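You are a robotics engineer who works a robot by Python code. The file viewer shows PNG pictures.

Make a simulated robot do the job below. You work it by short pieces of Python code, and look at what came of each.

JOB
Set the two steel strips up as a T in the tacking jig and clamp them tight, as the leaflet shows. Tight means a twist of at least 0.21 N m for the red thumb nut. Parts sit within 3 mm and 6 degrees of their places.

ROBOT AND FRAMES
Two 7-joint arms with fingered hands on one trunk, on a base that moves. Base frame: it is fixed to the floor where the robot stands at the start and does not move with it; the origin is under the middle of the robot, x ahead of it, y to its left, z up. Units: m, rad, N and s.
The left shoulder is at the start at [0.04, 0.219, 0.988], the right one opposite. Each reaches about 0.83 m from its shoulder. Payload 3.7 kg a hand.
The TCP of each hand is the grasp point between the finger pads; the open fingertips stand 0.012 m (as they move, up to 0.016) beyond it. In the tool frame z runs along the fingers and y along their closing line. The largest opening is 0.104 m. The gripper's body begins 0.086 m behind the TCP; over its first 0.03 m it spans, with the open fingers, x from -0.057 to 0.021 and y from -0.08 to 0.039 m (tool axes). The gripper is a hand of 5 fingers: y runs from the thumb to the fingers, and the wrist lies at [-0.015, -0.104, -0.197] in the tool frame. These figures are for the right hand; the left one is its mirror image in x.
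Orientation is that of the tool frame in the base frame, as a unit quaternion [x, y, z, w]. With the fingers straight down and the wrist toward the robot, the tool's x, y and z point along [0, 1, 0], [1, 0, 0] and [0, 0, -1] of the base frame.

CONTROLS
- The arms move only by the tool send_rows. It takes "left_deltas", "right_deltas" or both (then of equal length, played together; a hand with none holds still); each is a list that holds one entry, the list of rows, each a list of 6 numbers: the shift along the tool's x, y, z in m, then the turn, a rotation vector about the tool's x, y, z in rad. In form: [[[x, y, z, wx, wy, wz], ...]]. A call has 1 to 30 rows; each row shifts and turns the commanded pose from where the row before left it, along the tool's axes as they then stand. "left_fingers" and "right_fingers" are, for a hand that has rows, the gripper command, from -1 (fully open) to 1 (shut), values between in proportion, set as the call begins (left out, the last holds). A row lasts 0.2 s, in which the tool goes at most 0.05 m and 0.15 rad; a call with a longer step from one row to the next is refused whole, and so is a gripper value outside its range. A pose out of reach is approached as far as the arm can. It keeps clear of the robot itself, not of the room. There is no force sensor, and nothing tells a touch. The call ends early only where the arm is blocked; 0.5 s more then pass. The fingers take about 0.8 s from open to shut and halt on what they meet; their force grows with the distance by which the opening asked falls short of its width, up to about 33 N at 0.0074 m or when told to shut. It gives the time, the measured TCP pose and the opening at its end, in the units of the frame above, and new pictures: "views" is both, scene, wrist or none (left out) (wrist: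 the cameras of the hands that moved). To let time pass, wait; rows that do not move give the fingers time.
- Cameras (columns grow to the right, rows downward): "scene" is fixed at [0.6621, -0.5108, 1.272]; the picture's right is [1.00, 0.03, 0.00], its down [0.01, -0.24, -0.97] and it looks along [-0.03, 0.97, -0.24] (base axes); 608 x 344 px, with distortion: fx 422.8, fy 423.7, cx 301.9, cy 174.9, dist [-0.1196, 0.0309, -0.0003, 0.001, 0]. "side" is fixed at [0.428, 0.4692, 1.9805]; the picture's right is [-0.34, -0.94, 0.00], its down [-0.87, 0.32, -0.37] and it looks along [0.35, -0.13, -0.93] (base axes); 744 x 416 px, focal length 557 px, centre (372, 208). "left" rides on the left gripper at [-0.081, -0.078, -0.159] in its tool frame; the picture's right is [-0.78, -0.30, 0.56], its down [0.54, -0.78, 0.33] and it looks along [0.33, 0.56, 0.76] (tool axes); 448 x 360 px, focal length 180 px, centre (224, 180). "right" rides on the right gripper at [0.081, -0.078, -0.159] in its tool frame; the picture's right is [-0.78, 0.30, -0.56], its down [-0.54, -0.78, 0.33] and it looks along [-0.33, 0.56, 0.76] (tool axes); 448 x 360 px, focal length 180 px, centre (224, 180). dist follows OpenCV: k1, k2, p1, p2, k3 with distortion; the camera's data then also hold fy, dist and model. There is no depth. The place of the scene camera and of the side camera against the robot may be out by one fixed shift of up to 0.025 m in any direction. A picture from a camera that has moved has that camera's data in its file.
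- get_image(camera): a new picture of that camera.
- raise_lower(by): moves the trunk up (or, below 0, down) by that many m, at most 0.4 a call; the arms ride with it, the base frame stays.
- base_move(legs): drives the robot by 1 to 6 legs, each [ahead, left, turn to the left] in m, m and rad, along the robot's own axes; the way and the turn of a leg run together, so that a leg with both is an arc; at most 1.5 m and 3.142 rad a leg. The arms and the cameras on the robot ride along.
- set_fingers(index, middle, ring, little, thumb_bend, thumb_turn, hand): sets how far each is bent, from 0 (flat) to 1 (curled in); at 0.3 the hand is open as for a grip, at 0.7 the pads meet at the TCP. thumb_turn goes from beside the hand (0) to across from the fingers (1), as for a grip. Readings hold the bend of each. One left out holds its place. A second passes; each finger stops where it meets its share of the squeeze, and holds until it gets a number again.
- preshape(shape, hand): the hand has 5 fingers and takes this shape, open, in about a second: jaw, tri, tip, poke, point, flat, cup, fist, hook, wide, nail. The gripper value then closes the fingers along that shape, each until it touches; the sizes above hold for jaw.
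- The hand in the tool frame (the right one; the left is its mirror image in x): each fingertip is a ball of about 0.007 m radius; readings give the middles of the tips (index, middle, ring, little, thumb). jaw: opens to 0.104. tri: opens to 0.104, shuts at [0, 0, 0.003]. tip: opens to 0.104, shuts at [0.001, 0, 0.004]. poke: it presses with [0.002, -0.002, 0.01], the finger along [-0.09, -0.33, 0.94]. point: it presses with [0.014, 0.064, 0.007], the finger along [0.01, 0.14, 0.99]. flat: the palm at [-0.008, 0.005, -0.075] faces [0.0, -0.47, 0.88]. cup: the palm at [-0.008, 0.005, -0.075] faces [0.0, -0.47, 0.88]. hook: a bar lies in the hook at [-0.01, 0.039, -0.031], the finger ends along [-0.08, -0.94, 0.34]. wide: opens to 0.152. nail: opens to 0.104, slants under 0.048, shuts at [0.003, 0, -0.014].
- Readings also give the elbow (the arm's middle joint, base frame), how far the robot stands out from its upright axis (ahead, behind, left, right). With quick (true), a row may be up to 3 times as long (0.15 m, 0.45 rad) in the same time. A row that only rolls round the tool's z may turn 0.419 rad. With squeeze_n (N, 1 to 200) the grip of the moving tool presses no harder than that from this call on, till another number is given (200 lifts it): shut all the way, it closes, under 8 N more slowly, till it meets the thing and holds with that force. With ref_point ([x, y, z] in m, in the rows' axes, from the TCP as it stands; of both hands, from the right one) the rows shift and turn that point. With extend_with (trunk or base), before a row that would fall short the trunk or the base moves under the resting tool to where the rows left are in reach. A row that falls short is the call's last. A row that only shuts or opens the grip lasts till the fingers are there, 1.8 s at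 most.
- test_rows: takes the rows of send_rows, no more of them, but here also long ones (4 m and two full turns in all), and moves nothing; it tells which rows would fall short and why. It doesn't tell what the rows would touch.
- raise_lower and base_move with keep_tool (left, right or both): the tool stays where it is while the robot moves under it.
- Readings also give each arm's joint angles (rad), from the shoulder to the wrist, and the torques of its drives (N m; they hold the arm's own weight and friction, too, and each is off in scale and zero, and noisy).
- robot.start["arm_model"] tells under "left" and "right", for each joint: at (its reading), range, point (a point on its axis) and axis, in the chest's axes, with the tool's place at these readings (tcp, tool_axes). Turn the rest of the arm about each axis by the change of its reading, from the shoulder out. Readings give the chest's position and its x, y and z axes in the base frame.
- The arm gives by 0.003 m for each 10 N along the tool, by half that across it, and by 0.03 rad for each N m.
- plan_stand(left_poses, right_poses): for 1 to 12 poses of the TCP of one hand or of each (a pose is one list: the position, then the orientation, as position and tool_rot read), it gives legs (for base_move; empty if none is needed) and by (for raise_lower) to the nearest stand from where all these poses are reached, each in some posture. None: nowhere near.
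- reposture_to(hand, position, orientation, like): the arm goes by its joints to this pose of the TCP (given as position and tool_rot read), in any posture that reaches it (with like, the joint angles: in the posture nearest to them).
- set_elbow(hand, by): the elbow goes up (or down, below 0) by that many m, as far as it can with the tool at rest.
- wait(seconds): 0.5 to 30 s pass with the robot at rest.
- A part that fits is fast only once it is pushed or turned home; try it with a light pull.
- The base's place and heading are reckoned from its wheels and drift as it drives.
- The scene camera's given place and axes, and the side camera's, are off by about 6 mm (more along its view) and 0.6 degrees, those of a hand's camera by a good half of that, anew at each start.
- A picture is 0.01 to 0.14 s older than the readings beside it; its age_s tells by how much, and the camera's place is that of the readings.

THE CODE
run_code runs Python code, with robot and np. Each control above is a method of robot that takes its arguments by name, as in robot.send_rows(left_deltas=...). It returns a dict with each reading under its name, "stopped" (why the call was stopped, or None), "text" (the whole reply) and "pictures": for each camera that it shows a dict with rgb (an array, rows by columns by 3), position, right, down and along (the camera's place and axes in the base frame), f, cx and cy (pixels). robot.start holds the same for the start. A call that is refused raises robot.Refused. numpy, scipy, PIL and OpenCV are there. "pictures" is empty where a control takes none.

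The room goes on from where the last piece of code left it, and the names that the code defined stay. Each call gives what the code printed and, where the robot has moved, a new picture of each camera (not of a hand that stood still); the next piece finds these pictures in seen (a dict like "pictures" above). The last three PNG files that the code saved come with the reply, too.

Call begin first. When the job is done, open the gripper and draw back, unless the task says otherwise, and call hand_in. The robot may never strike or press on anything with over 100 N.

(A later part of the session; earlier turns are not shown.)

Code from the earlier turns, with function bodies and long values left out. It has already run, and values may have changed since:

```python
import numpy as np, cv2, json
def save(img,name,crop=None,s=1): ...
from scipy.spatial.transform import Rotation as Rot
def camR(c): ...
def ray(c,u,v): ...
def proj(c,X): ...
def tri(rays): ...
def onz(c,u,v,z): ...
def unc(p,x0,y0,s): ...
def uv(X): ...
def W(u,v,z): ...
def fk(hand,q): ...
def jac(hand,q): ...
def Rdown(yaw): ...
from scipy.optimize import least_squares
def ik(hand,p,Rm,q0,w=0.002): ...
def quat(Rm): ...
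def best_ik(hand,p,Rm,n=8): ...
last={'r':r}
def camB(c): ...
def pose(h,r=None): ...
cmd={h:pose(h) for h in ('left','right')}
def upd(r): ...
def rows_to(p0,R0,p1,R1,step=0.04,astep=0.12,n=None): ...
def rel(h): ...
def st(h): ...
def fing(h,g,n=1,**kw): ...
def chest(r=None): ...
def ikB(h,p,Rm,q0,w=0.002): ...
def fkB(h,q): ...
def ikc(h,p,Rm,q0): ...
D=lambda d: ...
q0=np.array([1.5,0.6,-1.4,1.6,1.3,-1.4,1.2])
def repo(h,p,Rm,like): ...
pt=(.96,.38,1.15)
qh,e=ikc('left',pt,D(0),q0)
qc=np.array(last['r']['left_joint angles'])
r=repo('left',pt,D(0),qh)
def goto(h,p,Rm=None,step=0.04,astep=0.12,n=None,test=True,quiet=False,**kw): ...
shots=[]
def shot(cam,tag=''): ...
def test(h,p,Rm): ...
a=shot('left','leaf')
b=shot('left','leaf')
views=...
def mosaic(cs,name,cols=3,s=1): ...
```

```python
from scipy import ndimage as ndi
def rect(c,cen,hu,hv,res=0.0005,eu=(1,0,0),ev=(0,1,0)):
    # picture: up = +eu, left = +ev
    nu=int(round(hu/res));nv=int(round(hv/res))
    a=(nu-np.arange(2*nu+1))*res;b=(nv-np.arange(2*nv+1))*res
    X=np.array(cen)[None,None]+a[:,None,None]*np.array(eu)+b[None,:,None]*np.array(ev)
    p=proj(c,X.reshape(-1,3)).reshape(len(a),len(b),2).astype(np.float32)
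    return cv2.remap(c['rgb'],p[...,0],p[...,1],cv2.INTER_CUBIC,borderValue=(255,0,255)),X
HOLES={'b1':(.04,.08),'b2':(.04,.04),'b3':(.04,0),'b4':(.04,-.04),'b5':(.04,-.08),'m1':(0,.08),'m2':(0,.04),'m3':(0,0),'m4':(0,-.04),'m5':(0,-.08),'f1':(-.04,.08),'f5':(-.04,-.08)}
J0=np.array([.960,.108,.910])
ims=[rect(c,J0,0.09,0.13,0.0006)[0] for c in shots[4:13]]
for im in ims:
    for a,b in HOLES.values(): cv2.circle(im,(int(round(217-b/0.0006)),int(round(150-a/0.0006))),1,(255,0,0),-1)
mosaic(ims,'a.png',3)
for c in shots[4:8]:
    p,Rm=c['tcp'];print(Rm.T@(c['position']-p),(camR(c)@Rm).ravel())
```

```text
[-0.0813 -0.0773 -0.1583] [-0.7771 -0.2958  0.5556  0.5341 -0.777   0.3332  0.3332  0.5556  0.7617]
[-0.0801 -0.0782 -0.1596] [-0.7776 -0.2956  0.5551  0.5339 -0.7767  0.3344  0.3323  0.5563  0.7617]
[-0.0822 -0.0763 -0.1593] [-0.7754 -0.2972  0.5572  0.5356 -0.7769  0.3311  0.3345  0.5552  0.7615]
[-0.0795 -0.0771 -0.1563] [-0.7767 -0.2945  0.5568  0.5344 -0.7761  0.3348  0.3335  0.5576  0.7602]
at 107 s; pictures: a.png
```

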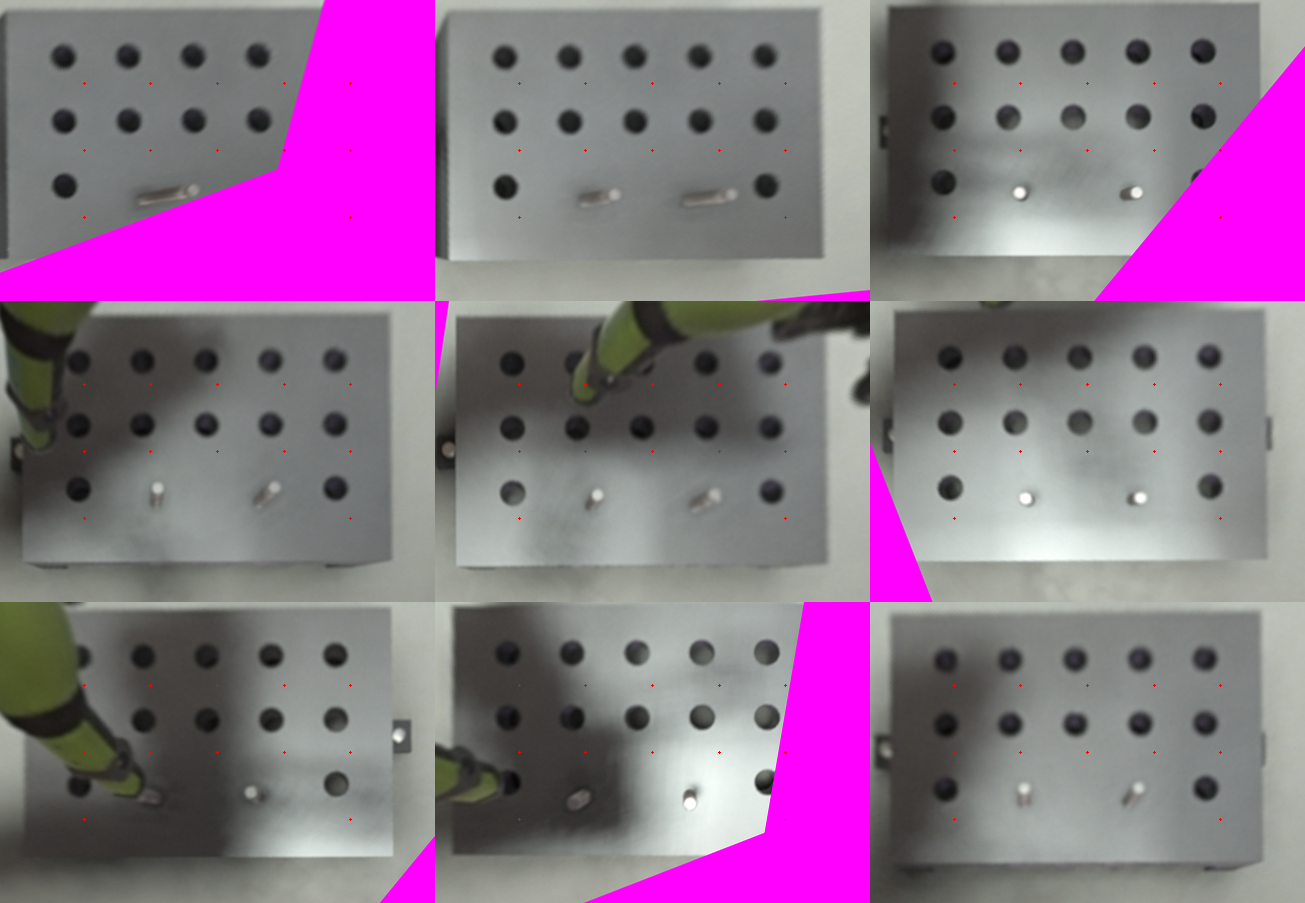

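```python
def sample(c,X,img=None):
    p=proj(c,X.reshape(-1,3));img=c['rgb'].astype(np.float32).mean(2) if img is None else img
    v=ndi.map_coordinates(img,[p[:,1],p[:,0]],order=1,cval=np.nan);return v.reshape(X.shape[:-1])
def fitcirc(c,cen,r0,img=None,sign=1,span=0.003,it=3,angs=None,fixr=False):
    # edge fit of a horizontal circle; sign=+1: brighter outside
    cen=np.array(cen,float);r=r0
    img=c['rgb'].astype(np.float32).mean(2) if img is None else img
    an=np.linspace(0,2*np.pi,48,endpoint=False) if angs is None else np.array(angs)
    dirs=np.stack([np.cos(an),np.sin(an),0*an],1)
    for k in range(it):
        t=np.linspace(-span,span,61)
        X=cen+dirs[:,None]*(r+t)[None,:,None]
        v=sample(c,X,img)
        if np.isnan(v).any(): return None
        g=sign*ndi.gaussian_filter1d(v,4,axis=1,order=1,mode='nearest')
        g2=np.clip(g-0.5*g.max(1,keepdims=True),0,None)
        tt=(g2*t).sum(1)/(g2.sum(1)+1e-9)
        pts=cen[:2]+dirs[:,:2]*(r+tt)[:,None]
        f=lambda x:(np.linalg.norm(pts-x[:2],axis=1)-(r0 if fixr else x[2]))*1000
        s=least_squares(f,np.r_[cen[:2],r],loss='soft_l1',f_scale=0.2,x_scale=1e-3)
        cen[:2]=s.x[:2];r=r0 if fixr else s.x[2]
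    return cen,r,np.sqrt(np.mean(s.fun**2))
def detect_holes(c,Jc,search=0.012,names=None):
    im,X=rect(c,Jc,0.07,0.11,0.0005)
    g=im.astype(np.float32).mean(2);bad=(im[...,1]==0)&(im[...,0]==255)
    g[bad]=np.median(g[~bad])
    g=np.log(g+10);resp=ndi.gaussian_filter(g,14)-ndi.gaussian_filter(g,7)
    best=None;n=int(search/0.0005)
    acc=np.zeros((2*n+1,2*n+1))
    for a,b in HOLES.values():
        i=140-int(round(a/0.0005));j=220-int(round(b/0.0005));acc+=resp[i-n:i+n+1,j-n:j+n+1]
    i,j=np.unravel_index(acc.argmax(),acc.shape);off=np.array([(n-i)*0.0005,(n-j)*0.0005,0])
    out={}
    for k,(a,b) in HOLES.items():
        if names and k not in names: continue
        f=fitcirc(c,Jc+off+[a,b,0],0.0076)
        if f and f[2]<0.3 and 0.007<f[1]<0.0086: out[k]=(proj(c,f[0])[0],f[1],f[2])
    return out
J1=np.array([.977,.115,.913])
for c in shots[4:13]:
    c['holes']=detect_holes(c,J1);print(c['id'],len(c['holes']),np.round([v[1]*1000 for v in c['holes'].values()],2),np.round([v[2] for v in c['holes'].values()],2))
def corr(c,m):
    d=dict(c);Rc=camR(c);d['position']=c['position']+Rc.T@m[:3]
    Rn=Rot.from_rotvec(m[3:6]).as_matrix().T@Rc
    d['right'],d['down'],d['along']=Rn;return d
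def jpt(j,a,b,z=0,pitch=1): return j[:3]+Rot.from_rotvec([0,0,j[3]]).apply([a*pitch,b*pitch,z])
cal=[c for c in shots[4:13]]
def resid(x,cs,pv=True):
    out=[]
    for i,c in enumerate(cs):
        d=corr(c,x[:6])
        e=x[11+6*i:17+6*i]
        d=corr(d,e)
        for k,v in c['holes'].items(): out+=list((proj(d,jpt(x[6:10],*HOLES[k],pitch=1+x[10]))[0]-v[0])/0.15)
        out+=list(e[:3]/0.0007)+list(e[3:]/0.002)
    out+=list(x[:3]/0.004)+list(x[3:6]/0.008)+[x[10]/0.02]
    return np.array(out)
x0=np.r_[np.zeros(6),J1,0,0,np.zeros(6*len(cal))]
s=least_squares(resid,x0,args=(cal,),x_scale=1e-3)
cov=np.linalg.inv(s.jac.T@s.jac)
print(s.x[:11],np.sqrt(np.diag(cov))[:11],np.sqrt(np.mean(s.fun**2)))
print(np.round(s.x[11:].reshape(-1,6)*1000,2))
```

```text
4 5 [7.01 7.04 7.02 7.06 7.16] [0.12 0.18 0.21 0.19 0.11]
5 2 [7.08 7.04] [0.1  0.17]
6 11 [7.07 7.1  7.18 7.2  7.28 7.22 7.29 7.42 7.42 7.37 7.37] [0.11 0.08 0.07 0.07 0.16 0.11 0.09 0.06 0.06 0.12 0.07]
7 3 [7.07 7.24 7.04] [0.12 0.07 0.1 ]
8 6 [7.23 7.26 7.25 7.08 7.02 7.44] [0.09 0.09 0.08 0.13 0.15 0.07]
9 11 [7.14 7.28 7.21 7.09 7.25 7.28 7.38 7.26 7.12 7.36 7.26] [0.09 0.11 0.11 0.09 0.1  0.06 0.07 0.06 0.07 0.1  0.08]
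10 6 [7.11 7.01 7.12 7.03 7.25 7.42] [0.11 0.08 0.15 0.06 0.09 0.05]
11 9 [7.11 7.14 7.33 7.49 7.56 7.16 7.21 7.24 7.45] [0.17 0.11 0.07 0.08 0.06 0.2  0.22 0.11 0.05]
12 3 [7.   7.11 7.12] [0.16 0.12 0.11]
[ 0.0017  0.003  -0.0028 -0.0011 -0.0044 -0.0002  0.9775  0.1162  0.9025  0.0066  0.0016] [0.0023 0.0015 0.0031 0.0023 0.0024 0.0025 0.0006 0.0006 0.0041 0.0029 0.0029] 0.4065193805714957
[[ 0.13 -0.01 -0.04  0.3   0.15  0.33]
 [ 0.02 -0.14  0.51 -0.57 -0.76  0.52]
 [ 0.56  0.27  0.64 -0.8   0.05 -0.  ]
 [-0.41 -0.09 -0.92  0.05 -0.32  0.09]
 [ 0.1   0.01  0.33  0.67  0.47  0.61]
 [-0.27  0.29 -0.36 -0.32 -0.05  0.21]
 [ 0.2  -0.28 -0.42  0.73  0.67  0.12]
 [-0.01  0.12  0.42 -0.7   0.1  -1.34]
 [-0.26 -0.07 -0.25  0.57 -0.58 -0.55]]
at 107 s; pictures: none, as the robot has not moved
```

```python
def Rt(yaw,pu=0,pv=0):
    # tool down at yaw, then tilted by pu deg about bench u and pv deg about bench v
    return Rot.from_rotvec(np.radians([pu,pv,0])).as_matrix()@D(yaw)
def tcp_from_cam(c):
    return c['position'],camR(c)
def settle(h,t=0.5):
    upd(robot.wait(seconds=t))
views=[((0.98,.16,1.0),(-45,-25,0)),((1.0,.22,1.0),(-45,25,0)),((1.02,.14,1.0),(-30,0,-25)),((0.97,.18,1.01),(-30,0,20)),((1.0,.15,0.99),(-60,-20,-20)),((0.97,.08,1.0),(-90,0,-20)),((1.0,.2,1.0),(-10,-15,-15))]
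for p,y in views:
    goto('left',p,Rt(*y));settle('left');st('left');c=shot('left','cal')
    pp,Rm=c['tcp'];print('   cam in tool',Rm.T@(c['position']-pp))
mosaic(shots[13:],'a.png',4)
```

```text
left p [0.9787 0.1623 0.9981] err mm [-1.3  2.3 -1.9] deg [0.17 0.01 0.05] w 0.096 elb [0.71 0.54 1.14] q [ 1.22  1.12 -1.3   2.04  1.64 -0.62  0.1 ]
left p [0.9787 0.1623 0.9982] err mm [-1.3  2.3 -1.8] deg [0.14 0.12 0.02] w 0.096 elb [0.71 0.54 1.14] q [ 1.22  1.12 -1.3   2.04  1.63 -0.62  0.1 ]
   cam in tool [-0.0805 -0.0768 -0.1597]
left p [0.9988 0.2205 0.9993] err mm [-1.2  0.5 -0.7] deg [ 0.07 -0.11  0.28] w 0.096 elb [0.8  0.47 1.19] q [ 1.59  0.81 -1.5   1.99  1.23 -1.42  0.3 ]
left p [0.9993 0.2196 0.9985] err mm [-0.7 -0.4 -1.5] deg [ 0.11 -0.2   0.16] w 0.096 elb [0.8  0.47 1.19] q [ 1.59  0.81 -1.5   1.98  1.23 -1.42  0.3 ]
   cam in tool [-0.078  -0.0791 -0.1598]
left p [1.0195 0.1407 0.9998] err mm [-0.5  0.7 -0.2] deg [0.05 0.15 0.08] w 0.096 elb [0.78 0.49 1.14] q [ 1.3   0.87 -1.44  2.26  0.44 -1.12  0.97]
left p [1.0186 0.1406 0.9981] err mm [-1.4  0.6 -1.9] deg [ 0.03  0.28 -0.  ] w 0.096 elb [0.78 0.49 1.14] q [ 1.3   0.87 -1.44  2.26  0.44 -1.12  0.97]
   cam in tool [-0.0796 -0.0783 -0.1592]
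left p [0.9685 0.18   1.0097] err mm [-1.5  0.  -0.3] deg [-0.08 -0.24 -0.11] w 0.096 elb [0.79 0.49 1.18] q [ 1.5   0.86 -1.37  1.9   1.54 -1.34  0.57]
left p [0.9692 0.1795 1.0102] err mm [-0.8 -0.5  0.2] deg [-0.08 -0.24 -0.11] w 0.096 elb [0.79 0.48 1.18] q [ 1.5   0.85 -1.37  1.9   1.54 -1.35  0.57]
   cam in tool [-0.0806 -0.0768 -0.1591]
left p [0.9991 0.1498 0.9893] err mm [-0.9 -0.2 -0.7] deg [-0.06  0.05 -0.01] w 0.096 elb [0.72 0.53 1.13] q [ 1.14  1.11 -1.31  2.08  1.36 -0.42 -0.16]
left p [0.9991 0.1496 0.9893] err mm [-0.9 -0.4 -0.7] deg [-0.05  0.03 -0.11] w 0.096 elb [0.72 0.53 1.13] q [ 1.14  1.11 -1.31  2.08  1.36 -0.42 -0.16]
   cam in tool [-0.0807 -0.0777 -0.1587]
left p [0.9689 0.0776 1.0009] err mm [-1.1 -2.4  0.9] deg [ 0.33 -0.24  0.13] w 0.096 elb [0.81 0.46 1.17] q [ 1.47  0.74 -1.44  2.05  1.41 -0.96 -0.36]
left p [0.9689 0.078  1.001 ] err mm [-1.1 -2.   1. ] deg [ 0.24 -0.09  0.1 ] w 0.096 elb [0.81 0.46 1.17] q [ 1.47  0.74 -1.44  2.05  1.41 -0.95 -0.36]
   cam in tool [-0.0803 -0.0805 -0.1561]
left p [0.9983 0.2005 1.    ] err mm [-1.7  0.5  0. ] deg [-0.09  0.35  0.12] w 0.096 elb [0.71 0.53 1.12] q [ 1.1   1.12 -1.18  2.31  0.65 -1.02  1.22]
left p [0.9985 0.2    1.0001] err mm [-1.5  0.   0.1] deg [ 0.11  0.3  -0.1 ] w 0.096 elb [0.71 0.53 1.12] q [ 1.1   1.12 -1.18  2.31  0.65 -1.02  1.22]
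   cam in tool [-0.081  -0.077  -0.1576]
at 140 s; pictures: scene, left, side, a.png
```

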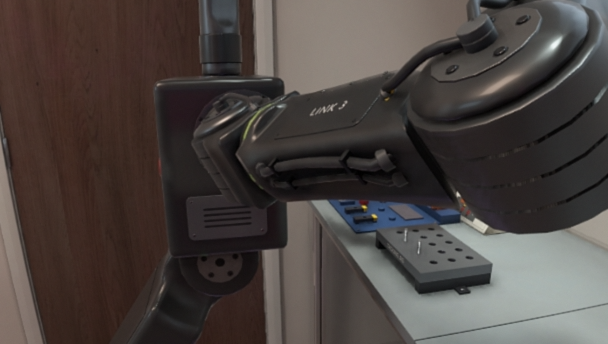

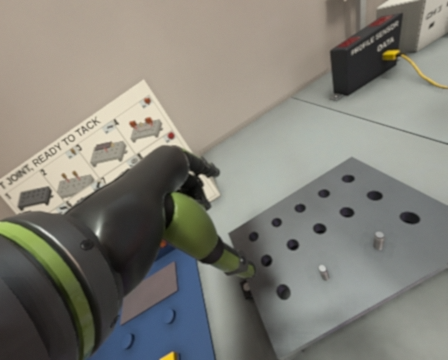

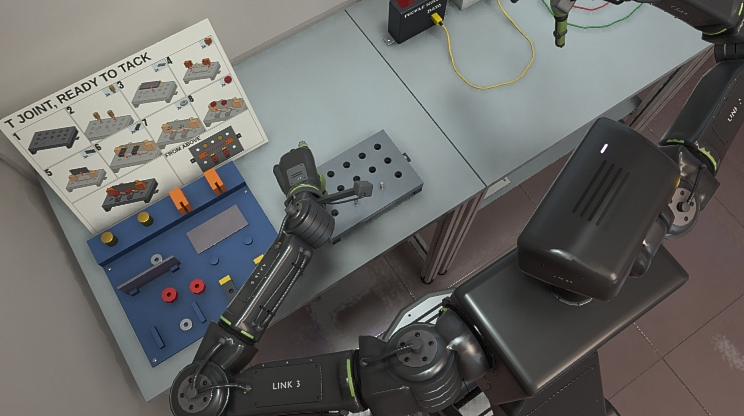

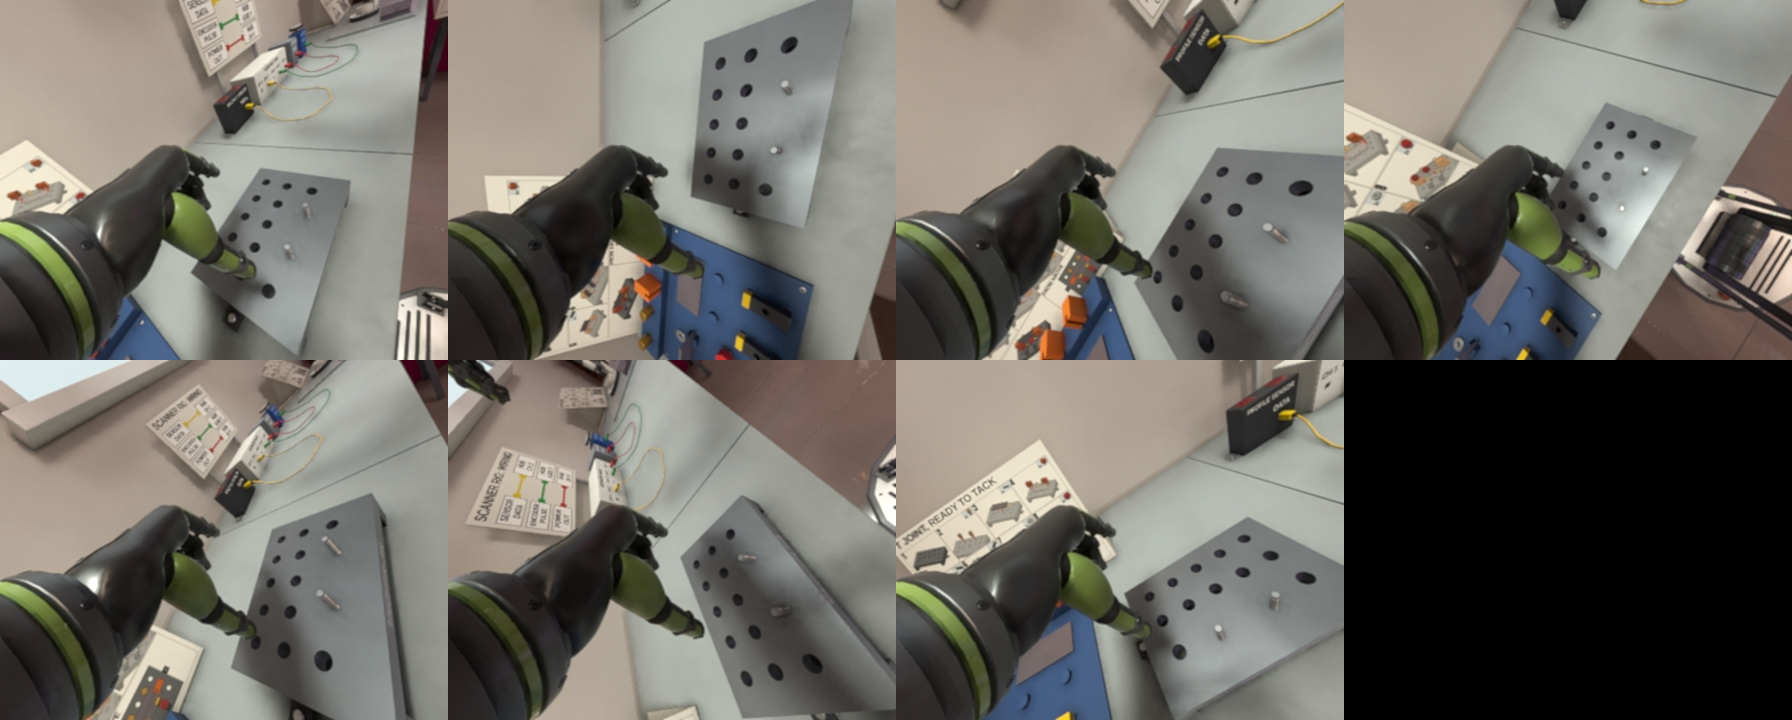

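```python
def detect_holes(c,j,search=0.008,names=None,pr=False):
    Jc=j[:3]
    im,X=rect(c,Jc,0.07,0.11,0.0005)
    g=im.astype(np.float32).mean(2);bad=(im[...,1]==0)&(im[...,0]==255)
    g[bad]=np.median(g[~bad])
    g=np.log(g+10);resp=np.clip(ndi.gaussian_filter(g,14)-ndi.gaussian_filter(g,7),-0.05,0.15)
    n=int(search/0.0005);acc=np.zeros((2*n+1,2*n+1))
    for a,b in HOLES.values():
        i=140-int(round(a/0.0005));jj=220-int(round(b/0.0005));acc+=resp[i-n:i+n+1,jj-n:jj+n+1]
    i,jj=np.unravel_index(acc.argmax(),acc.shape);off=np.array([(n-i)*0.0005,(n-jj)*0.0005,0])
    out={}
    for k,(a,b) in HOLES.items():
        if names and k not in names: continue
        f=fitcirc(c,jpt(j,a,b)+off,0.0073)
        if f and f[2]<0.28 and 0.0067<f[1]<0.0082 and np.linalg.norm(f[0]-jpt(j,a,b)-off)<0.002: out[k]=(proj(c,f[0])[0],f[1],f[2])
    return out
mL=s.x[:6].copy();J=s.x[6:10].copy()
cal=shots[4:20]
for c in cal: c['holes']=detect_holes(corr(c,mL),J)
print([len(c['holes']) for c in cal])
NOM={'left':(np.array([-0.081,-0.078,-0.159]),np.array([[-0.7767,-0.2958,0.5561],[0.5345,-0.7767,0.3333],[0.3333,0.5561,0.7614]]))}
a=NOM['left'][1].copy();uu,_,vv=np.linalg.svd(a);NOM['left']=(NOM['left'][0],uu@vv)
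Mx=np.diag([-1,1,1.]);NOM['right']=(Mx@NOM['left'][0],np.diag([-1,1,1.])@NOM['left'][1]@Mx)
def camfrom(c,ps):
    p,Rm=ps;t,Rc=NOM[c['cam']];d=dict(c);d['position']=p+Rm@t;d['right'],d['down'],d['along']=Rc@Rm.T;return d
def calib(cs,J,fixpitch=False):
    x0=np.r_[np.zeros(6),J,0,np.zeros(6*len(cs))]
    s=least_squares(resid,x0,args=(cs,),x_scale=1e-3,loss='soft_l1',f_scale=2)
    cov=np.linalg.inv(s.jac.T@s.jac)
    print(s.x[:11],'\n sd',np.sqrt(np.diag(cov))[:11],'cost',s.cost,'view sd',np.round(s.x[11:].reshape(-1,6).std(0)*1000,2))
    return s
sA=calib(cal,J)
sB=calib([camfrom(c,c['tcp']) for c in cal],J)
sC=calib([camfrom(c,c['cmd']) for c in cal],J)
```

```text
[0, 0, 0, 0, 9, 0, 0, 0, 0, 0, 0, 0, 0, 0, 0, 0]
[ 0.      0.      0.      0.0023 -0.0044  0.0002  0.9778  0.1113  0.9032  0.0056 -0.    ] 
 sd [0.004  0.004  0.004  0.0056 0.0058 0.0069 0.0048 0.0044 0.0065 0.0085 0.02  ] cost 1.3447028409031514 view sd [0.   0.   0.   0.03 0.06 0.  ]
[ 0.      0.      0.      0.0008 -0.0048  0.0014  0.9764  0.1109  0.9029  0.0039 -0.    ] 
 sd [0.004  0.004  0.004  0.0056 0.0059 0.0069 0.0048 0.0044 0.0065 0.0085 0.02  ] cost 1.410735616807803 view sd [0.   0.   0.   0.01 0.07 0.02]
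[-0.      0.      0.     -0.0002 -0.0032  0.0015  0.9771  0.1112  0.9021  0.0006 -0.    ] 
 sd [0.004  0.004  0.004  0.0056 0.0058 0.0069 0.0047 0.0044 0.0065 0.0085 0.02  ] cost 1.2458811608764817 view sd [0.   0.   0.   0.   0.05 0.02]
at 140 s; pictures: none, as the robot has not moved
```

```python
print(mL,J)
ims=[rect(corr(c,mL),J[:3],0.09,0.13,0.0008)[0] for c in cal]
for im in ims:
    for a,b in HOLES.values(): cv2.circle(im,(int(round(162-b/0.0008)),int(round(112-a/0.0008))),1,(255,0,0),-1)
mosaic(ims,'a.png',4)
c=corr(cal[7],mL)
for k,(a,b) in HOLES.items(): print(k,fitcirc(c,jpt(J,a,b),0.0073))
```

```text
[ 0.0017  0.003  -0.0028 -0.0011 -0.0044 -0.0002] [0.9775 0.1162 0.9025 0.0066]
b1 (array([1.0173, 0.1966, 0.9025]), np.float64(0.007443430676587619), np.float64(0.17788240602388428))
b2 (array([1.0175, 0.1566, 0.9025]), np.float64(0.007471855809408922), np.float64(0.10904385940959199))
b3 (array([1.0176, 0.1163, 0.9025]), np.float64(0.0076603457153249415), np.float64(0.0722253400131345))
b4 (array([1.0177, 0.0762, 0.9025]), np.float64(0.007819772898964295), np.float64(0.0902979338670972))
b5 (array([1.018 , 0.0362, 0.9025]), np.float64(0.007890654451976885), np.float64(0.059958450348036416))
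m1 (array([0.9773, 0.1964, 0.9025]), np.float64(0.0074987733622003585), np.float64(0.21294257833748048))
m2 (array([0.9772, 0.1565, 0.9025]), np.float64(0.007555224158728475), np.float64(0.22770517645598518))
m3 (array([0.9774, 0.1161, 0.9025]), np.float64(0.0075667676708638465), np.float64(0.11430058671536769))
m4 (array([0.9778, 0.0759, 0.9025]), np.float64(0.0077825899817751554), np.float64(0.054647695602056))
m5 None
f1 (array([0.9371, 0.1962, 0.9025]), np.float64(0.007508908499441028), np.float64(0.7960298949398141))
f5 None
at 140 s; pictures: a.png
```

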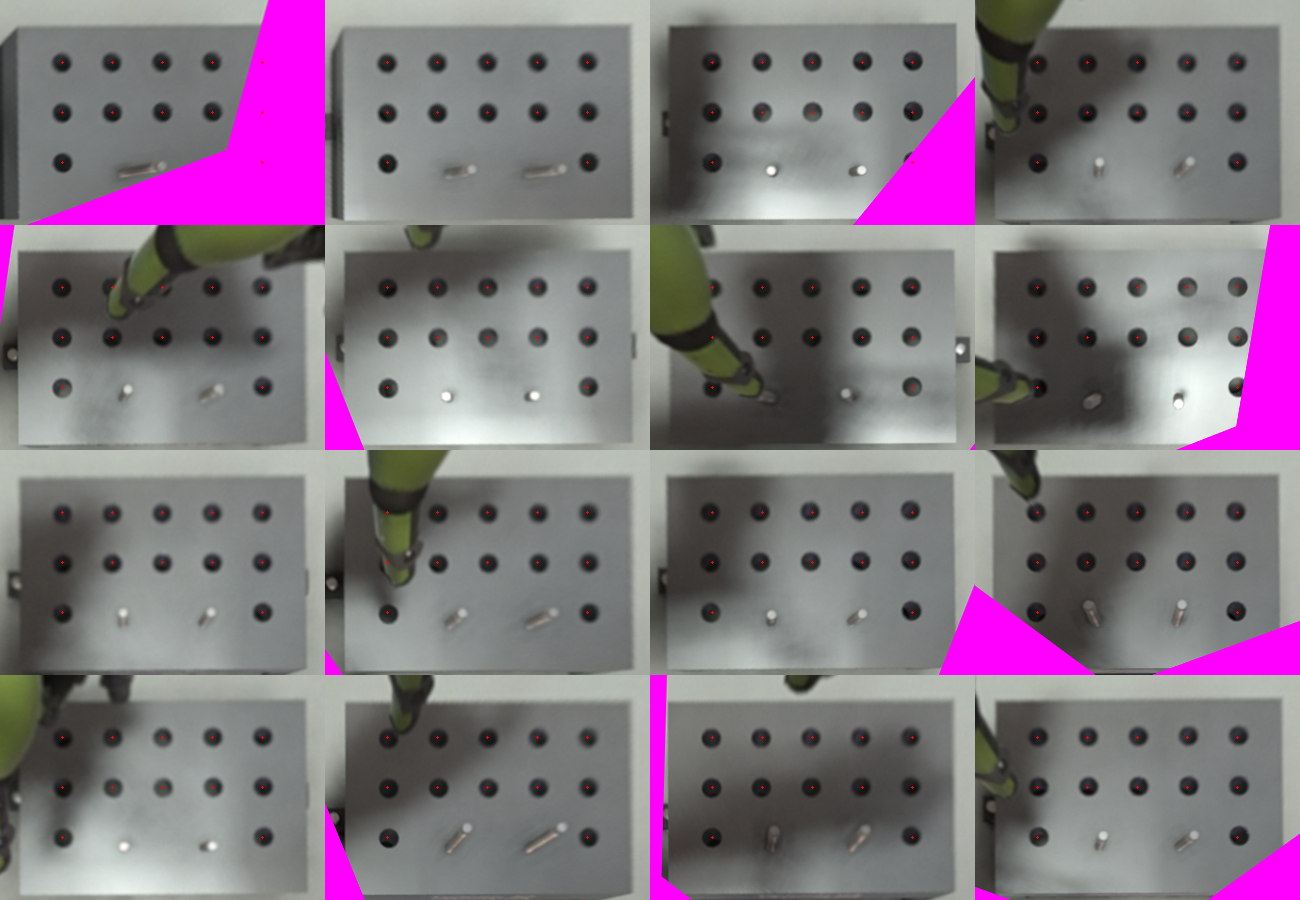

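```python
def detect_holes(c,j,names=None):
    out={}
    for k,(a,b) in HOLES.items():
        if names and k not in names: continue
        f=fitcirc(c,jpt(j,a,b),0.0074)
        if f and f[2]<0.28 and 0.0067<f[1]<0.0082 and np.linalg.norm(f[0]-jpt(j,a,b))<0.004: out[k]=(proj(c,f[0])[0],f[1],f[2])
    return out
for c in cal: c['holes']=detect_holes(corr(c,mL),J)
print([len(c['holes']) for c in cal])
sA=calib(cal,J)
sB=calib([camfrom(c,c['tcp']) for c in cal],J)
sC=calib([camfrom(c,c['cmd']) for c in cal],J)
for ss in (sA,sB,sC): print(np.round(ss.x[11:].reshape(-1,6)*1000,1).T)
```

```text
[9, 12, 11, 11, 10, 12, 9, 9, 12, 10, 12, 12, 12, 11, 12, 12]
[ 0.0009  0.0022 -0.0043 -0.0011 -0.0073  0.0014  0.9778  0.1166  0.9047  0.006  -0.0001] 
 sd [0.0007 0.0005 0.0008 0.0016 0.0013 0.0017 0.0004 0.0005 0.0009 0.0022 0.0026] cost 34.1353195122571 view sd [0.34 0.37 0.52 0.65 0.6  0.88]
[ 0.0017  0.0032 -0.004   0.0005 -0.0072  0.0024  0.9766  0.1161  0.9032  0.0045  0.0037] 
 sd [0.0007 0.0005 0.0008 0.0015 0.0013 0.0017 0.0005 0.0005 0.0009 0.0022 0.0026] cost 38.530367092742395 view sd [0.52 0.39 0.59 0.77 0.58 0.77]
[ 0.0005  0.0016 -0.0049 -0.0043 -0.0072  0.0001  0.977   0.1166  0.9061  0.0079 -0.0021] 
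 sd [0.0007 0.0005 0.0008 0.0016 0.0013 0.0018 0.0004 0.0005 0.0009 0.0022 0.0028] cost 44.68969418247164 view sd [0.29 0.56 0.51 1.06 0.99 1.29]
[[ 0.1  0.1  0.6 -0.3  0.3 -0.   0.2  0.1 -0.1 -0.2  0.4  0.1  0.1 -0.8 -0.4 -0.2]
 [-0.  -0.1  0.2  0.   0.4  0.6 -0.4 -0.  -0.1  0.  -0.3 -0.9  0.5  0.3 -0.4  0.3]
 [-0.1  0.7  0.8 -1.   0.4 -0.2 -0.4  0.7 -0.4  0.9  0.1 -0.1 -0.4 -0.1 -0.5 -0.4]
 [ 1.4 -0.1 -0.7 -0.2  0.3 -0.6  0.3 -0.5  0.6 -0.1  1.3 -0.2 -1.1 -0.6  0.1  0. ]
 [ 0.2 -0.3  0.5 -0.9  0.9  0.7  0.3  0.6 -0.7 -0.8  0.4 -0.2  0.5 -0.8 -0.7 -0.1]
 [-0.1  0.4 -0.6 -0.2  0.5  0.4 -0.1 -1.9 -0.6  0.5  1.6 -1.7 -0.   0.1  1.3  0.2]]
[[ 0.4 -0.3  0.8  0.3  0.1 -0.3  0.4 -0.4  0.2 -0.6 -1.  -0.5  0.1 -0.3  1.   0.2]
 [-0.2  0.1 -0.7  0.1  0.3 -0.8  0.   0.3  0.4 -0.3  0.4 -0.6  0.3  0.1  0.4  0.1]
 [ 0.1 -0.1  0.6  1.1  0.1  0.2 -0.3  0.6 -0.3  0.5 -1.  -1.2 -0.1 -0.7  0.   0.2]
 [ 0.5  0.4  0.8 -0.5 -0.6  1.3 -0.3  0.7 -0.7  0.5  0.8  0.1 -1.  -0.7 -1.6  0.2]
 [ 0.4  0.2  0.9 -0.8  0.1 -0.8  0.6  0.4  0.3 -1.1 -0.8 -0.3  0.3  0.5  0.3 -0.4]
 [-0.1 -0.4 -0.5 -0.6  0.3 -2.   1.   1.3  0.4  0.7  0.2  0.3 -0.4  0.2  0.3 -0.8]]
[[ 0.2 -0.3  0.1  0.   0.   0.1  0.2 -0.6 -0.  -0.3 -0.1  0.   0.6 -0.1 -0.2  0.4]
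 [-0.7  0.5 -0.5 -1.   0.1 -0.4 -0.3 -0.1 -0.   1.1  0.6  0.8  0.1 -0.2 -0.1  0.4]
 [ 1.   0.3 -0.3  0.7 -0.4 -0.6  0.4  0.4 -0.7  0.4 -0.  -0.6 -0.7  0.   0.4 -0.3]
 [ 0.7 -1.2  0.7  2.1 -0.9  0.6 -0.1  0.6  0.9 -2.4 -0.6 -1.1  0.3  0.9 -0.8  0. ]
 [-1.3 -0.3  0.9 -1.6 -0.8  0.9 -0.4  0.2  0.1 -1.2 -0.6  1.2  1.6  0.8 -1.1  1.1]
 [ 0.3 -0.5 -2.4  0.4 -1.6 -1.7 -1.4 -0.4  0.1  0.9 -0.5  2.3  0.4  0.9  1.9  1.2]]
at 140 s; pictures: none, as the robot has not moved
```

```python
def tcp_of_cam(c):
    t,Rc=NOM[c['cam']];Rm=camR(c).T@Rc;uu,_,vv=np.linalg.svd(Rm);Rm=uu@vv
    return c['position']-Rm@t,Rm
def avgpose(ps,w):
    w=np.array(w,float)/sum(w)
    return sum(a[0]*b for a,b in zip(ps,w)),Rot.from_matrix([a[1] for a in ps]).mean(weights=w).as_matrix()
def besttcp(c,wc=0.7): return avgpose([tcp_of_cam(c),c['tcp'],c['cmd']],[1,1,wc])
sD=calib([camfrom(c,besttcp(c)) for c in cal],J)
MNT={'left':sD.x[:6].copy(),'right':np.zeros(6)};J=sD.x[6:10].copy()
def CC(c,wc=0.7):
    d=corr(camfrom(c,besttcp(c,wc)),MNT[c['cam']]);d['best']=besttcp(c,wc);return d
goto('left',(1.0,.3,1.05),D(-20))
goto('left',(1.03,.48,1.05),D(0))
for p,y in [((0.98,0.0,1.05),(30,0,0)),((0.98,0.05,1.0),(45,0,0)),((0.96,.12,.99),(90,0,0)),((1.0,0.03,.99),(0,0,0))]:
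    test('right',p,Rt(*y))
```

```text
[ 0.0011  0.0024 -0.0044 -0.0014 -0.0073  0.0014  0.9772  0.1164  0.9045  0.006   0.0007] 
 sd [0.0006 0.0005 0.0008 0.0015 0.0013 0.0017 0.0004 0.0004 0.0009 0.0021 0.0026] cost 28.287554512341018 view sd [0.26 0.22 0.36 0.45 0.49 0.52]
left p [0.9988 0.3005 1.0514] err mm [-1.2  0.5  1.4] deg [-0.26 -0.01 -0.19] w 0.096 elb [0.7  0.55 1.18] q [ 1.42  1.2  -1.17  2.05  1.34 -1.24  0.5 ]
left p [1.0319 0.482  1.0501] err mm [1.9 2.  0.1] deg [ 0.04  0.32 -0.05] w 0.096 elb [0.65 0.56 1.18] q [ 1.34  1.37 -1.12  1.7   1.35 -1.19  0.33]
every row is in reach
right fingertips at the last pose, as now bent (base frame): [[0.99, 0.275, 1.048], [1.002, 0.264, 1.047], [1.014, 0.251, 1.051], [1.023, 0.239, 1.07], [0.909, 0.19, 1.049]]
every row is in reach
right fingertips at the last pose, as now bent (base frame): [[0.965, 0.333, 0.998], [0.98, 0.325, 0.997], [0.994, 0.316, 1.001], [1.006, 0.306, 1.02], [0.909, 0.23, 0.999]]
right hand would fall short: row 11, 12, 13, 14 (row 11: joint 7 at its end (1 is at the shoulder); short by 0.005 m and 0.017 rad; another posture of the arm reaches the last pose; with extend_with the robot looks for a place from which the rows are in reach)
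right fingertips at the last pose, as now bent (base frame): [[0.884, 0.398, 0.988], [0.901, 0.403, 0.987], [0.917, 0.407, 0.991], [0.932, 0.409, 1.01], [0.918, 0.286, 0.989]]
every row is in reach
right fingertips at the last pose, as now bent (base frame): [[1.019, 0.285, 0.988], [1.024, 0.268, 0.987], [1.028, 0.252, 0.991], [1.03, 0.237, 1.01], [0.907, 0.251, 0.989]]
at 148 s; pictures: scene, left, side
```

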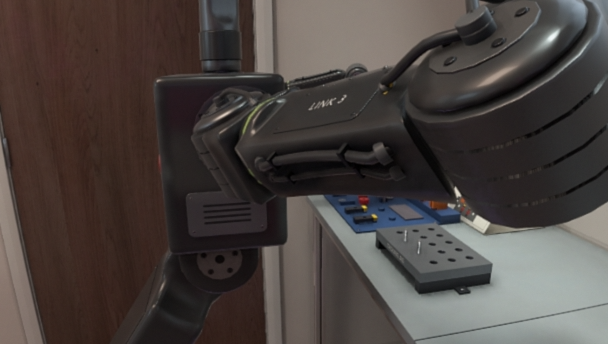

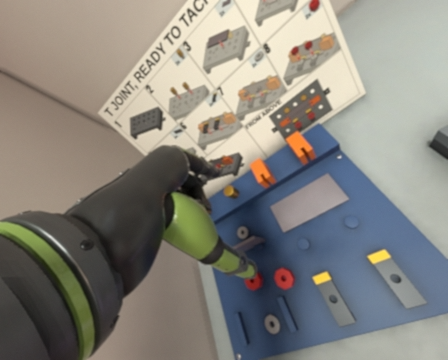

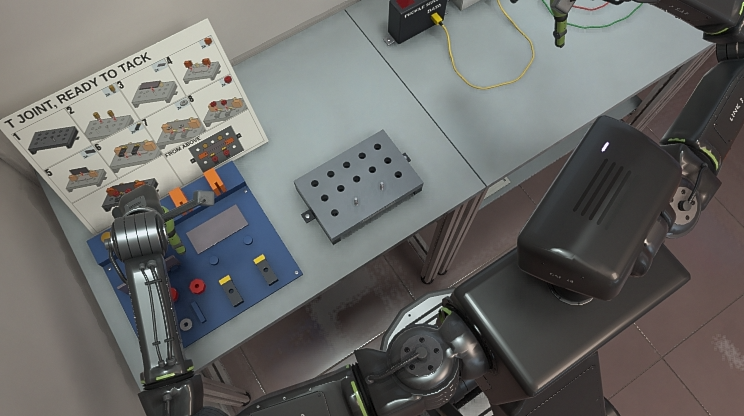

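```python
upd(robot.preshape(shape='tip',hand='right'))
n0=len(shots)
for p,y in [((0.98,0.0,1.06),(30,0,0)),((0.99,0.06,1.0),(45,0,0)),((1.0,0.04,1.0),(0,0,0)),((1.02,0.08,1.0),(30,0,-22)),((0.97,0.05,1.01),(30,0,20)),((1.0,0.0,1.0),(45,-22,0)),((1.0,0.05,1.0),(45,22,0)),((1.05,-0.06,0.96),(50,15,0))]:
    rows=rows_to(*cmd['right'],np.array(p),Rt(*y));t=robot.test_rows(right_deltas=[rows])['text']
    if not t.startswith('every'): print(p,y,t[:200]);continue
    goto('right',p,Rt(*y));settle('right');shot('right','cal')
calR=shots[n0:]
mosaic(calR,'a.png',4)
for c in calR: c['holes']=detect_holes(CC(c),J)
print([len(c['holes']) for c in calR])
```

```text
right p [ 0.9811 -0.0002  1.0602] err mm [ 1.1 -0.2  0.2] deg [-0.02  0.16  0.04] w 0.104 elb [ 0.84 -0.35  1.23] q [ 1.72  0.64 -1.51  2.06 -1.92  1.26 -2.17]
right p [0.9898 0.0604 1.0012] err mm [-0.2  0.4  1.2] deg [ 0.11  0.2  -0.02] w 0.104 elb [ 0.86 -0.31  1.2 ] q [ 1.58  0.5  -1.57  1.91 -1.97  1.07 -2.4 ]
right p [1.     0.0394 0.9996] err mm [-0.  -0.6 -0.4] deg [ 0.16 -0.02  0.11] w 0.104 elb [ 0.88 -0.27  1.2 ] q [ 1.61  0.36 -1.59  1.94 -2.19  1.56 -1.55]
right p [1.0199 0.0785 1.0011] err mm [-0.1 -1.5  1.1] deg [-0.08  0.    0.1 ] w 0.104 elb [ 0.88 -0.28  1.2 ] q [ 1.62  0.38 -1.75  2.04 -2.62  1.25 -1.8 ]
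right p [0.9702 0.0509 1.0113] err mm [0.2 0.9 1.3] deg [ 0.14  0.01 -0.24] w 0.104 elb [ 0.87 -0.29  1.22] q [ 1.66  0.44 -1.58  1.76 -1.63  1.23 -2.25]
right p [ 1.0006 -0.0011  1.0024] err mm [ 0.6 -1.1  2.4] deg [ 0.01 -0.09 -0.12] w 0.104 elb [ 0.86 -0.29  1.24] q [ 1.76  0.42 -1.71  1.84 -1.86  1.31 -2.53]
right p [1.     0.0478 1.0014] err mm [-0.  -2.2  1.4] deg [-0.18  0.02  0.01] w 0.104 elb [ 0.82 -0.37  1.16] q [ 1.44  0.73 -1.54  1.97 -1.99  0.64 -2.43]
right p [ 1.0374 -0.0429  0.9669] err mm [-12.6  17.1   6.9] deg [ 0.94  0.13 -1.61] w 0.104 elb [ 0.79 -0.41  1.16] q [ 1.43  0.87 -1.58  1.81 -1.6   0.61 -3.02]
[0, 0, 0, 0, 0, 7, 0, 12]
at 188 s; pictures: scene, right, side, a.png
```

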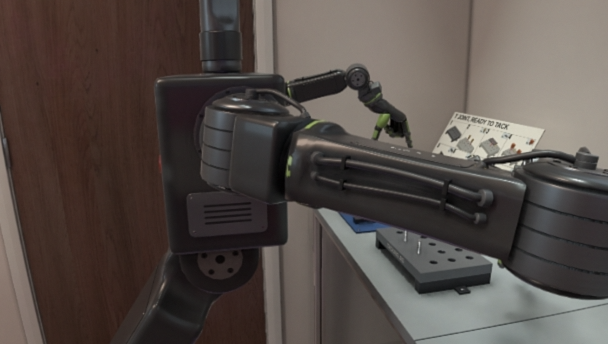

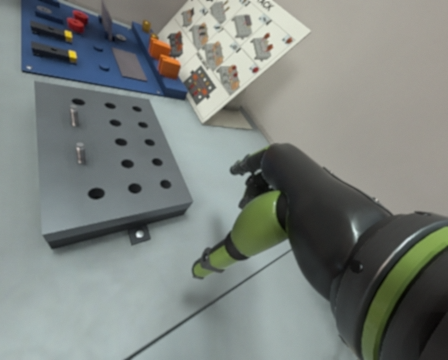

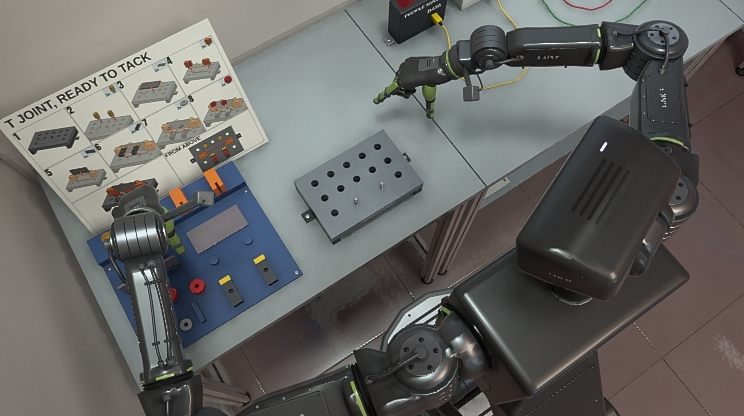

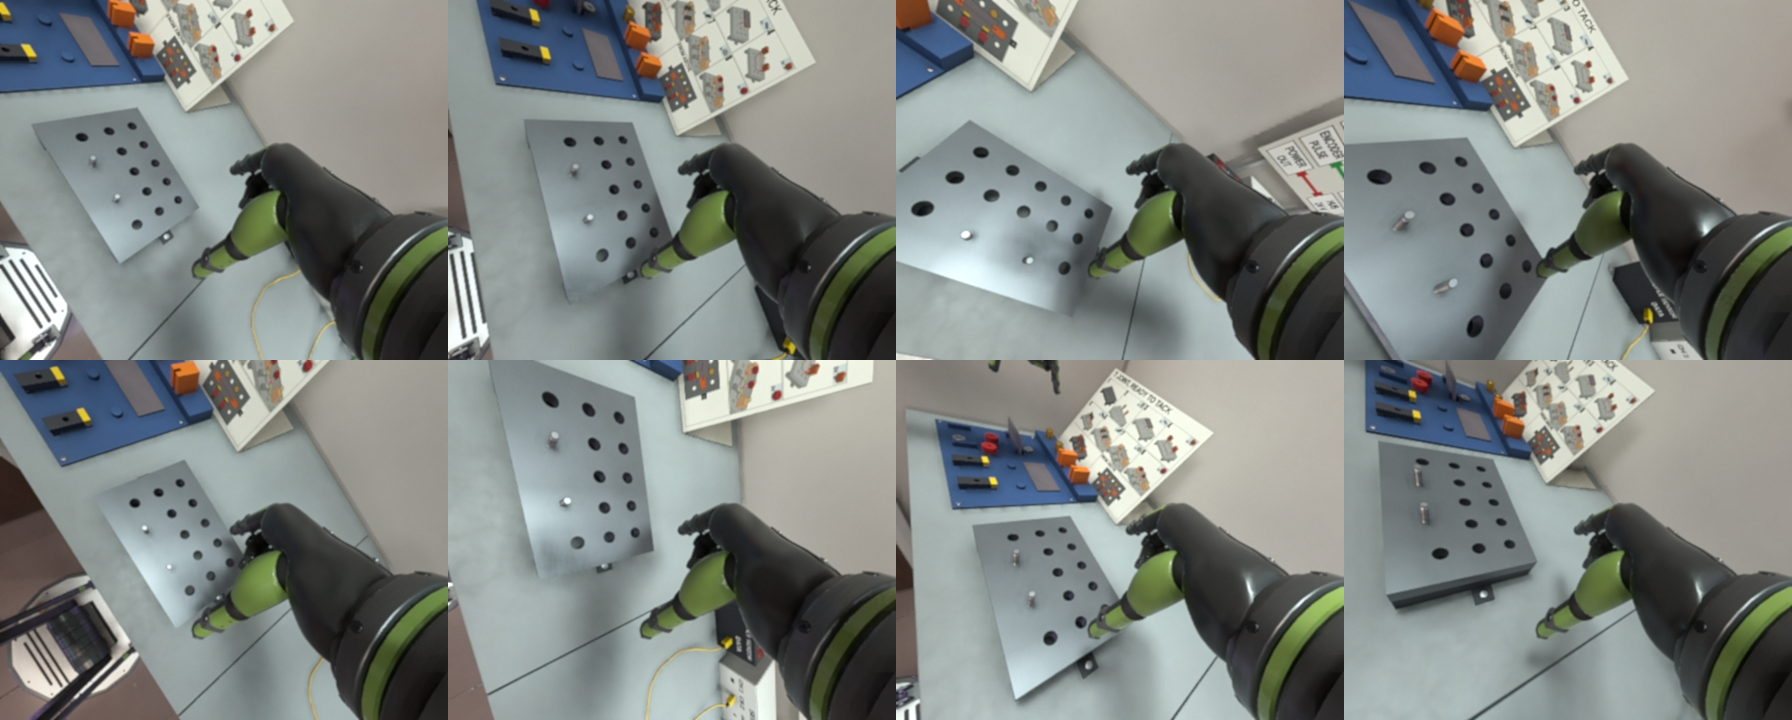

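```python
def coarse(c,j,rad=0.012):
    an=np.linspace(0,2*np.pi,12,endpoint=False);dirs=np.stack([np.cos(an),np.sin(an),0*an],1)
    H=np.array([jpt(j,*v) for v in HOLES.values()]);img=np.log(c['rgb'].astype(np.float32).mean(2)+10)
    o=np.arange(-rad,rad+1e-9,0.001);O=np.stack(np.meshgrid(o,o,[0],indexing='ij'),-1).reshape(-1,3)
    a=sample(c,O[:,None,None]+H[None,:,None]+0.0095*dirs[None,None],img);b=sample(c,O[:,None,None]+H[None,:,None]+0.005*dirs[None,None],img)
    sc=np.nanmean(np.clip(a-b,-0.3,0.3),axis=(1,2));return O[sc.argmax()]
for c in calR:
    d=CC(c,0);off=coarse(d,J);c['holes']=detect_holes(d,J+np.r_[off,0]);print(off,len(c['holes']))
sR=calib([camfrom(c,besttcp(c)) for c in calR[:-1]],J)
MNT['right']=sR.x[:6].copy();JR=sR.x[6:10].copy()
cmd['right']=pose('right')
goto('right',(1.0,-0.12,1.12),D(25))
q=np.array(last['r']['right_joint angles']);ql=q.copy();ql[4]+=np.pi;ql[5]*=-1;ql[6]+=np.pi
print(ql)
for sx in np.linspace(0,1,7):
    p,Rm,pts=fkB('right',q+(ql-q)*sx);print(np.round(p,2),np.round(pts[3],2),np.round(pts[5],2))
```

```text
[0.    0.004 0.   ] 12
[-0.002  0.005  0.   ] 12
[0.002 0.002 0.   ] 12
[0.001 0.004 0.   ] 12
[0.    0.004 0.   ] 12
[-0.001  0.004  0.   ] 12
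[0.002 0.005 0.   ] 11
[-0.001  0.007  0.   ] 12
[ 0.0007  0.0028 -0.0024 -0.0051  0.0026 -0.0077  0.9765  0.1162  0.9049  0.008   0.0004] 
 sd [0.0012 0.0011 0.0016 0.0027 0.002  0.0033 0.001  0.0012 0.0018 0.0041 0.0081] cost 13.256388253523692 view sd [0.16 0.12 0.39 0.28 0.52 0.68]
right p [ 1.0041 -0.1186  1.1166] err mm [ 4.1  1.4 -3.4] deg [-0.07 -0.09 -0.4 ] w 0.104 elb [ 0.77 -0.42  1.25] q [ 1.89  0.94 -1.53  2.   -1.68  1.25 -2.44]
[ 1.888   0.937  -1.529   2.004   1.4626 -1.251   0.7036]
[ 1.   -0.12  1.12] [ 0.77 -0.42  1.25] [ 0.91 -0.18  1.31]
[0.94 0.01 1.19] [ 0.77 -0.42  1.25] [ 0.91 -0.18  1.31]
[0.95 0.05 1.32] [ 0.77 -0.42  1.25] [ 0.91 -0.18  1.31]
[1.03 0.   1.38] [ 0.77 -0.42  1.25] [ 0.91 -0.18  1.31]
[ 1.11 -0.06  1.33] [ 0.77 -0.42  1.25] [ 0.91 -0.18  1.31]
[ 1.1  -0.11  1.21] [ 0.77 -0.42  1.25] [ 0.91 -0.18  1.31]
[ 1.   -0.12  1.12] [ 0.77 -0.42  1.25] [ 0.91 -0.18  1.31]
at 192 s; pictures: scene, right, side
```

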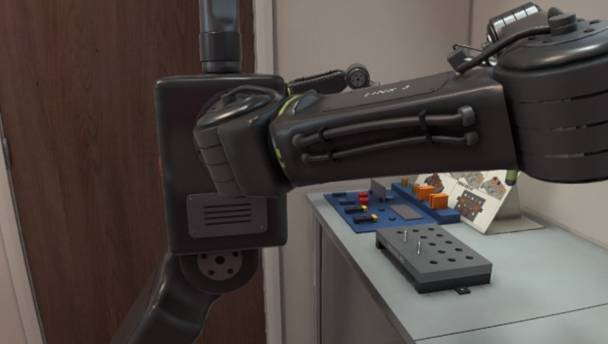

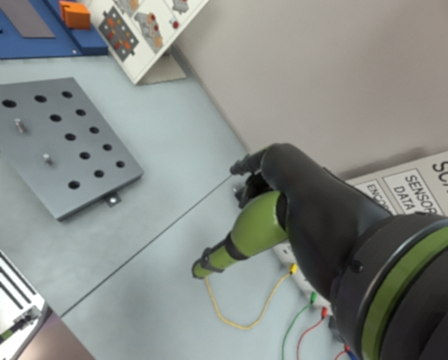

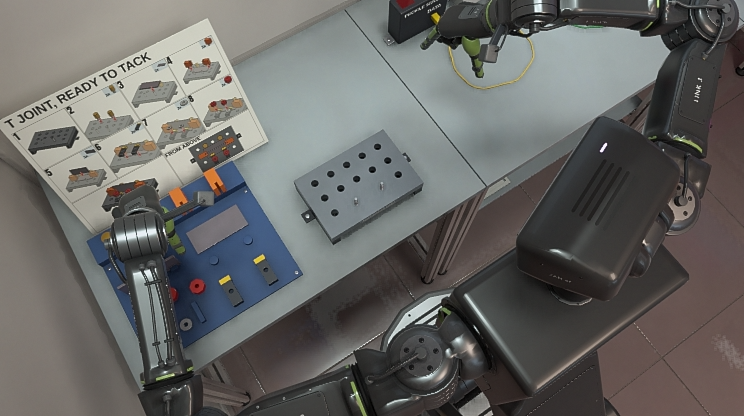

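```python
_goto=goto
def goto(h,p,Rm=None,tol=6,**kw):
    r=_goto(h,p,Rm,**kw)
    e,a=rel(h)
    if np.linalg.norm(e)>tol or np.linalg.norm(a)>1.5:
        st(h);raise RuntimeError('off target')
    return r
cmd['right']=pose('right')
n0=len(shots)
for p,y in [((1.11,.60,1.0),(15,0,0)),((1.10,.52,0.99),(-25,0,0)),((1.09,.45,1.0),(-50,0,0)),((1.05,.47,0.97),(10,0,0)),((0.97,.58,0.96),(10,0,0)),((0.95,.46,0.95),(-10,0,0)),((0.97,.40,0.95),(-45,0,0)),((1.0,.48,1.0),(50,0,0))]:
    rows=rows_to(*cmd['left'],np.array(p),Rt(*y));t=robot.test_rows(left_deltas=[rows])['text']
    if not t.startswith('every'): print(p,y,t[:200]);continue
    goto('left',p,Rt(*y));settle('left');shot('left','tray')
tray=shots[n0:]
mosaic(tray,'a.png',4)
print([c['id'] for c in tray])
```

```text
left p [1.1085 0.6008 1.002 ] err mm [-1.5  0.8  2. ] deg [-0.    0.16 -0.04] w 0.096 elb [0.71 0.54 1.17] q [ 1.33  1.14 -1.14  1.09  1.27 -1.07  0.19]
left p [1.0991 0.5196 0.9913] err mm [-0.9 -0.4  1.3] deg [-0.05  0.1   0.02] w 0.096 elb [0.72 0.53 1.15] q [ 1.25  1.1  -1.03  1.09  1.66 -1.16 -0.56]
left p [1.0888 0.4512 1.    ] err mm [-1.2  1.2  0. ] deg [0.22 0.05 0.05] w 0.096 elb [0.74 0.53 1.15] q [ 1.3   1.03 -1.06  1.11  1.81 -1.33 -0.88]
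left p [1.0495 0.4704 0.9718] err mm [-0.5  0.4  1.8] deg [-0.01 -0.16  0.29] w 0.096 elb [0.66 0.56 1.17] q [ 1.26  1.32 -1.26  1.74  1.11 -1.06  0.68]
left p [0.9676 0.5805 0.9605] err mm [-2.4  0.5  0.5] deg [ 0.    0.   -0.19] w 0.096 elb [0.57 0.57 1.2 ] q [ 1.15  1.63 -1.27  1.7   1.38 -0.83  0.34]
left p [0.9474 0.4601 0.9523] err mm [-2.6  0.1  2.3] deg [0.25 0.03 0.11] w 0.096 elb [0.57 0.58 1.2 ] q [ 1.11  1.64 -1.26  2.    1.37 -0.79  0.26]
left p [0.9695 0.4009 0.9494] err mm [-0.5  0.9 -0.6] deg [0.11 0.03 0.12] w 0.096 elb [0.62 0.57 1.17] q [ 1.11  1.44 -1.2   1.82  1.8  -0.92 -0.53]
left p [1.     0.4806 1.0019] err mm [-0.   0.6  1.9] deg [0.15 0.05 0.42] w 0.096 elb [0.67 0.56 1.16] q [ 1.23  1.29 -1.15  1.93  0.87 -1.62  1.43]
[28, 29, 30, 31, 32, 33, 34, 35]
at 230 s; pictures: scene, left, side, a.png
```

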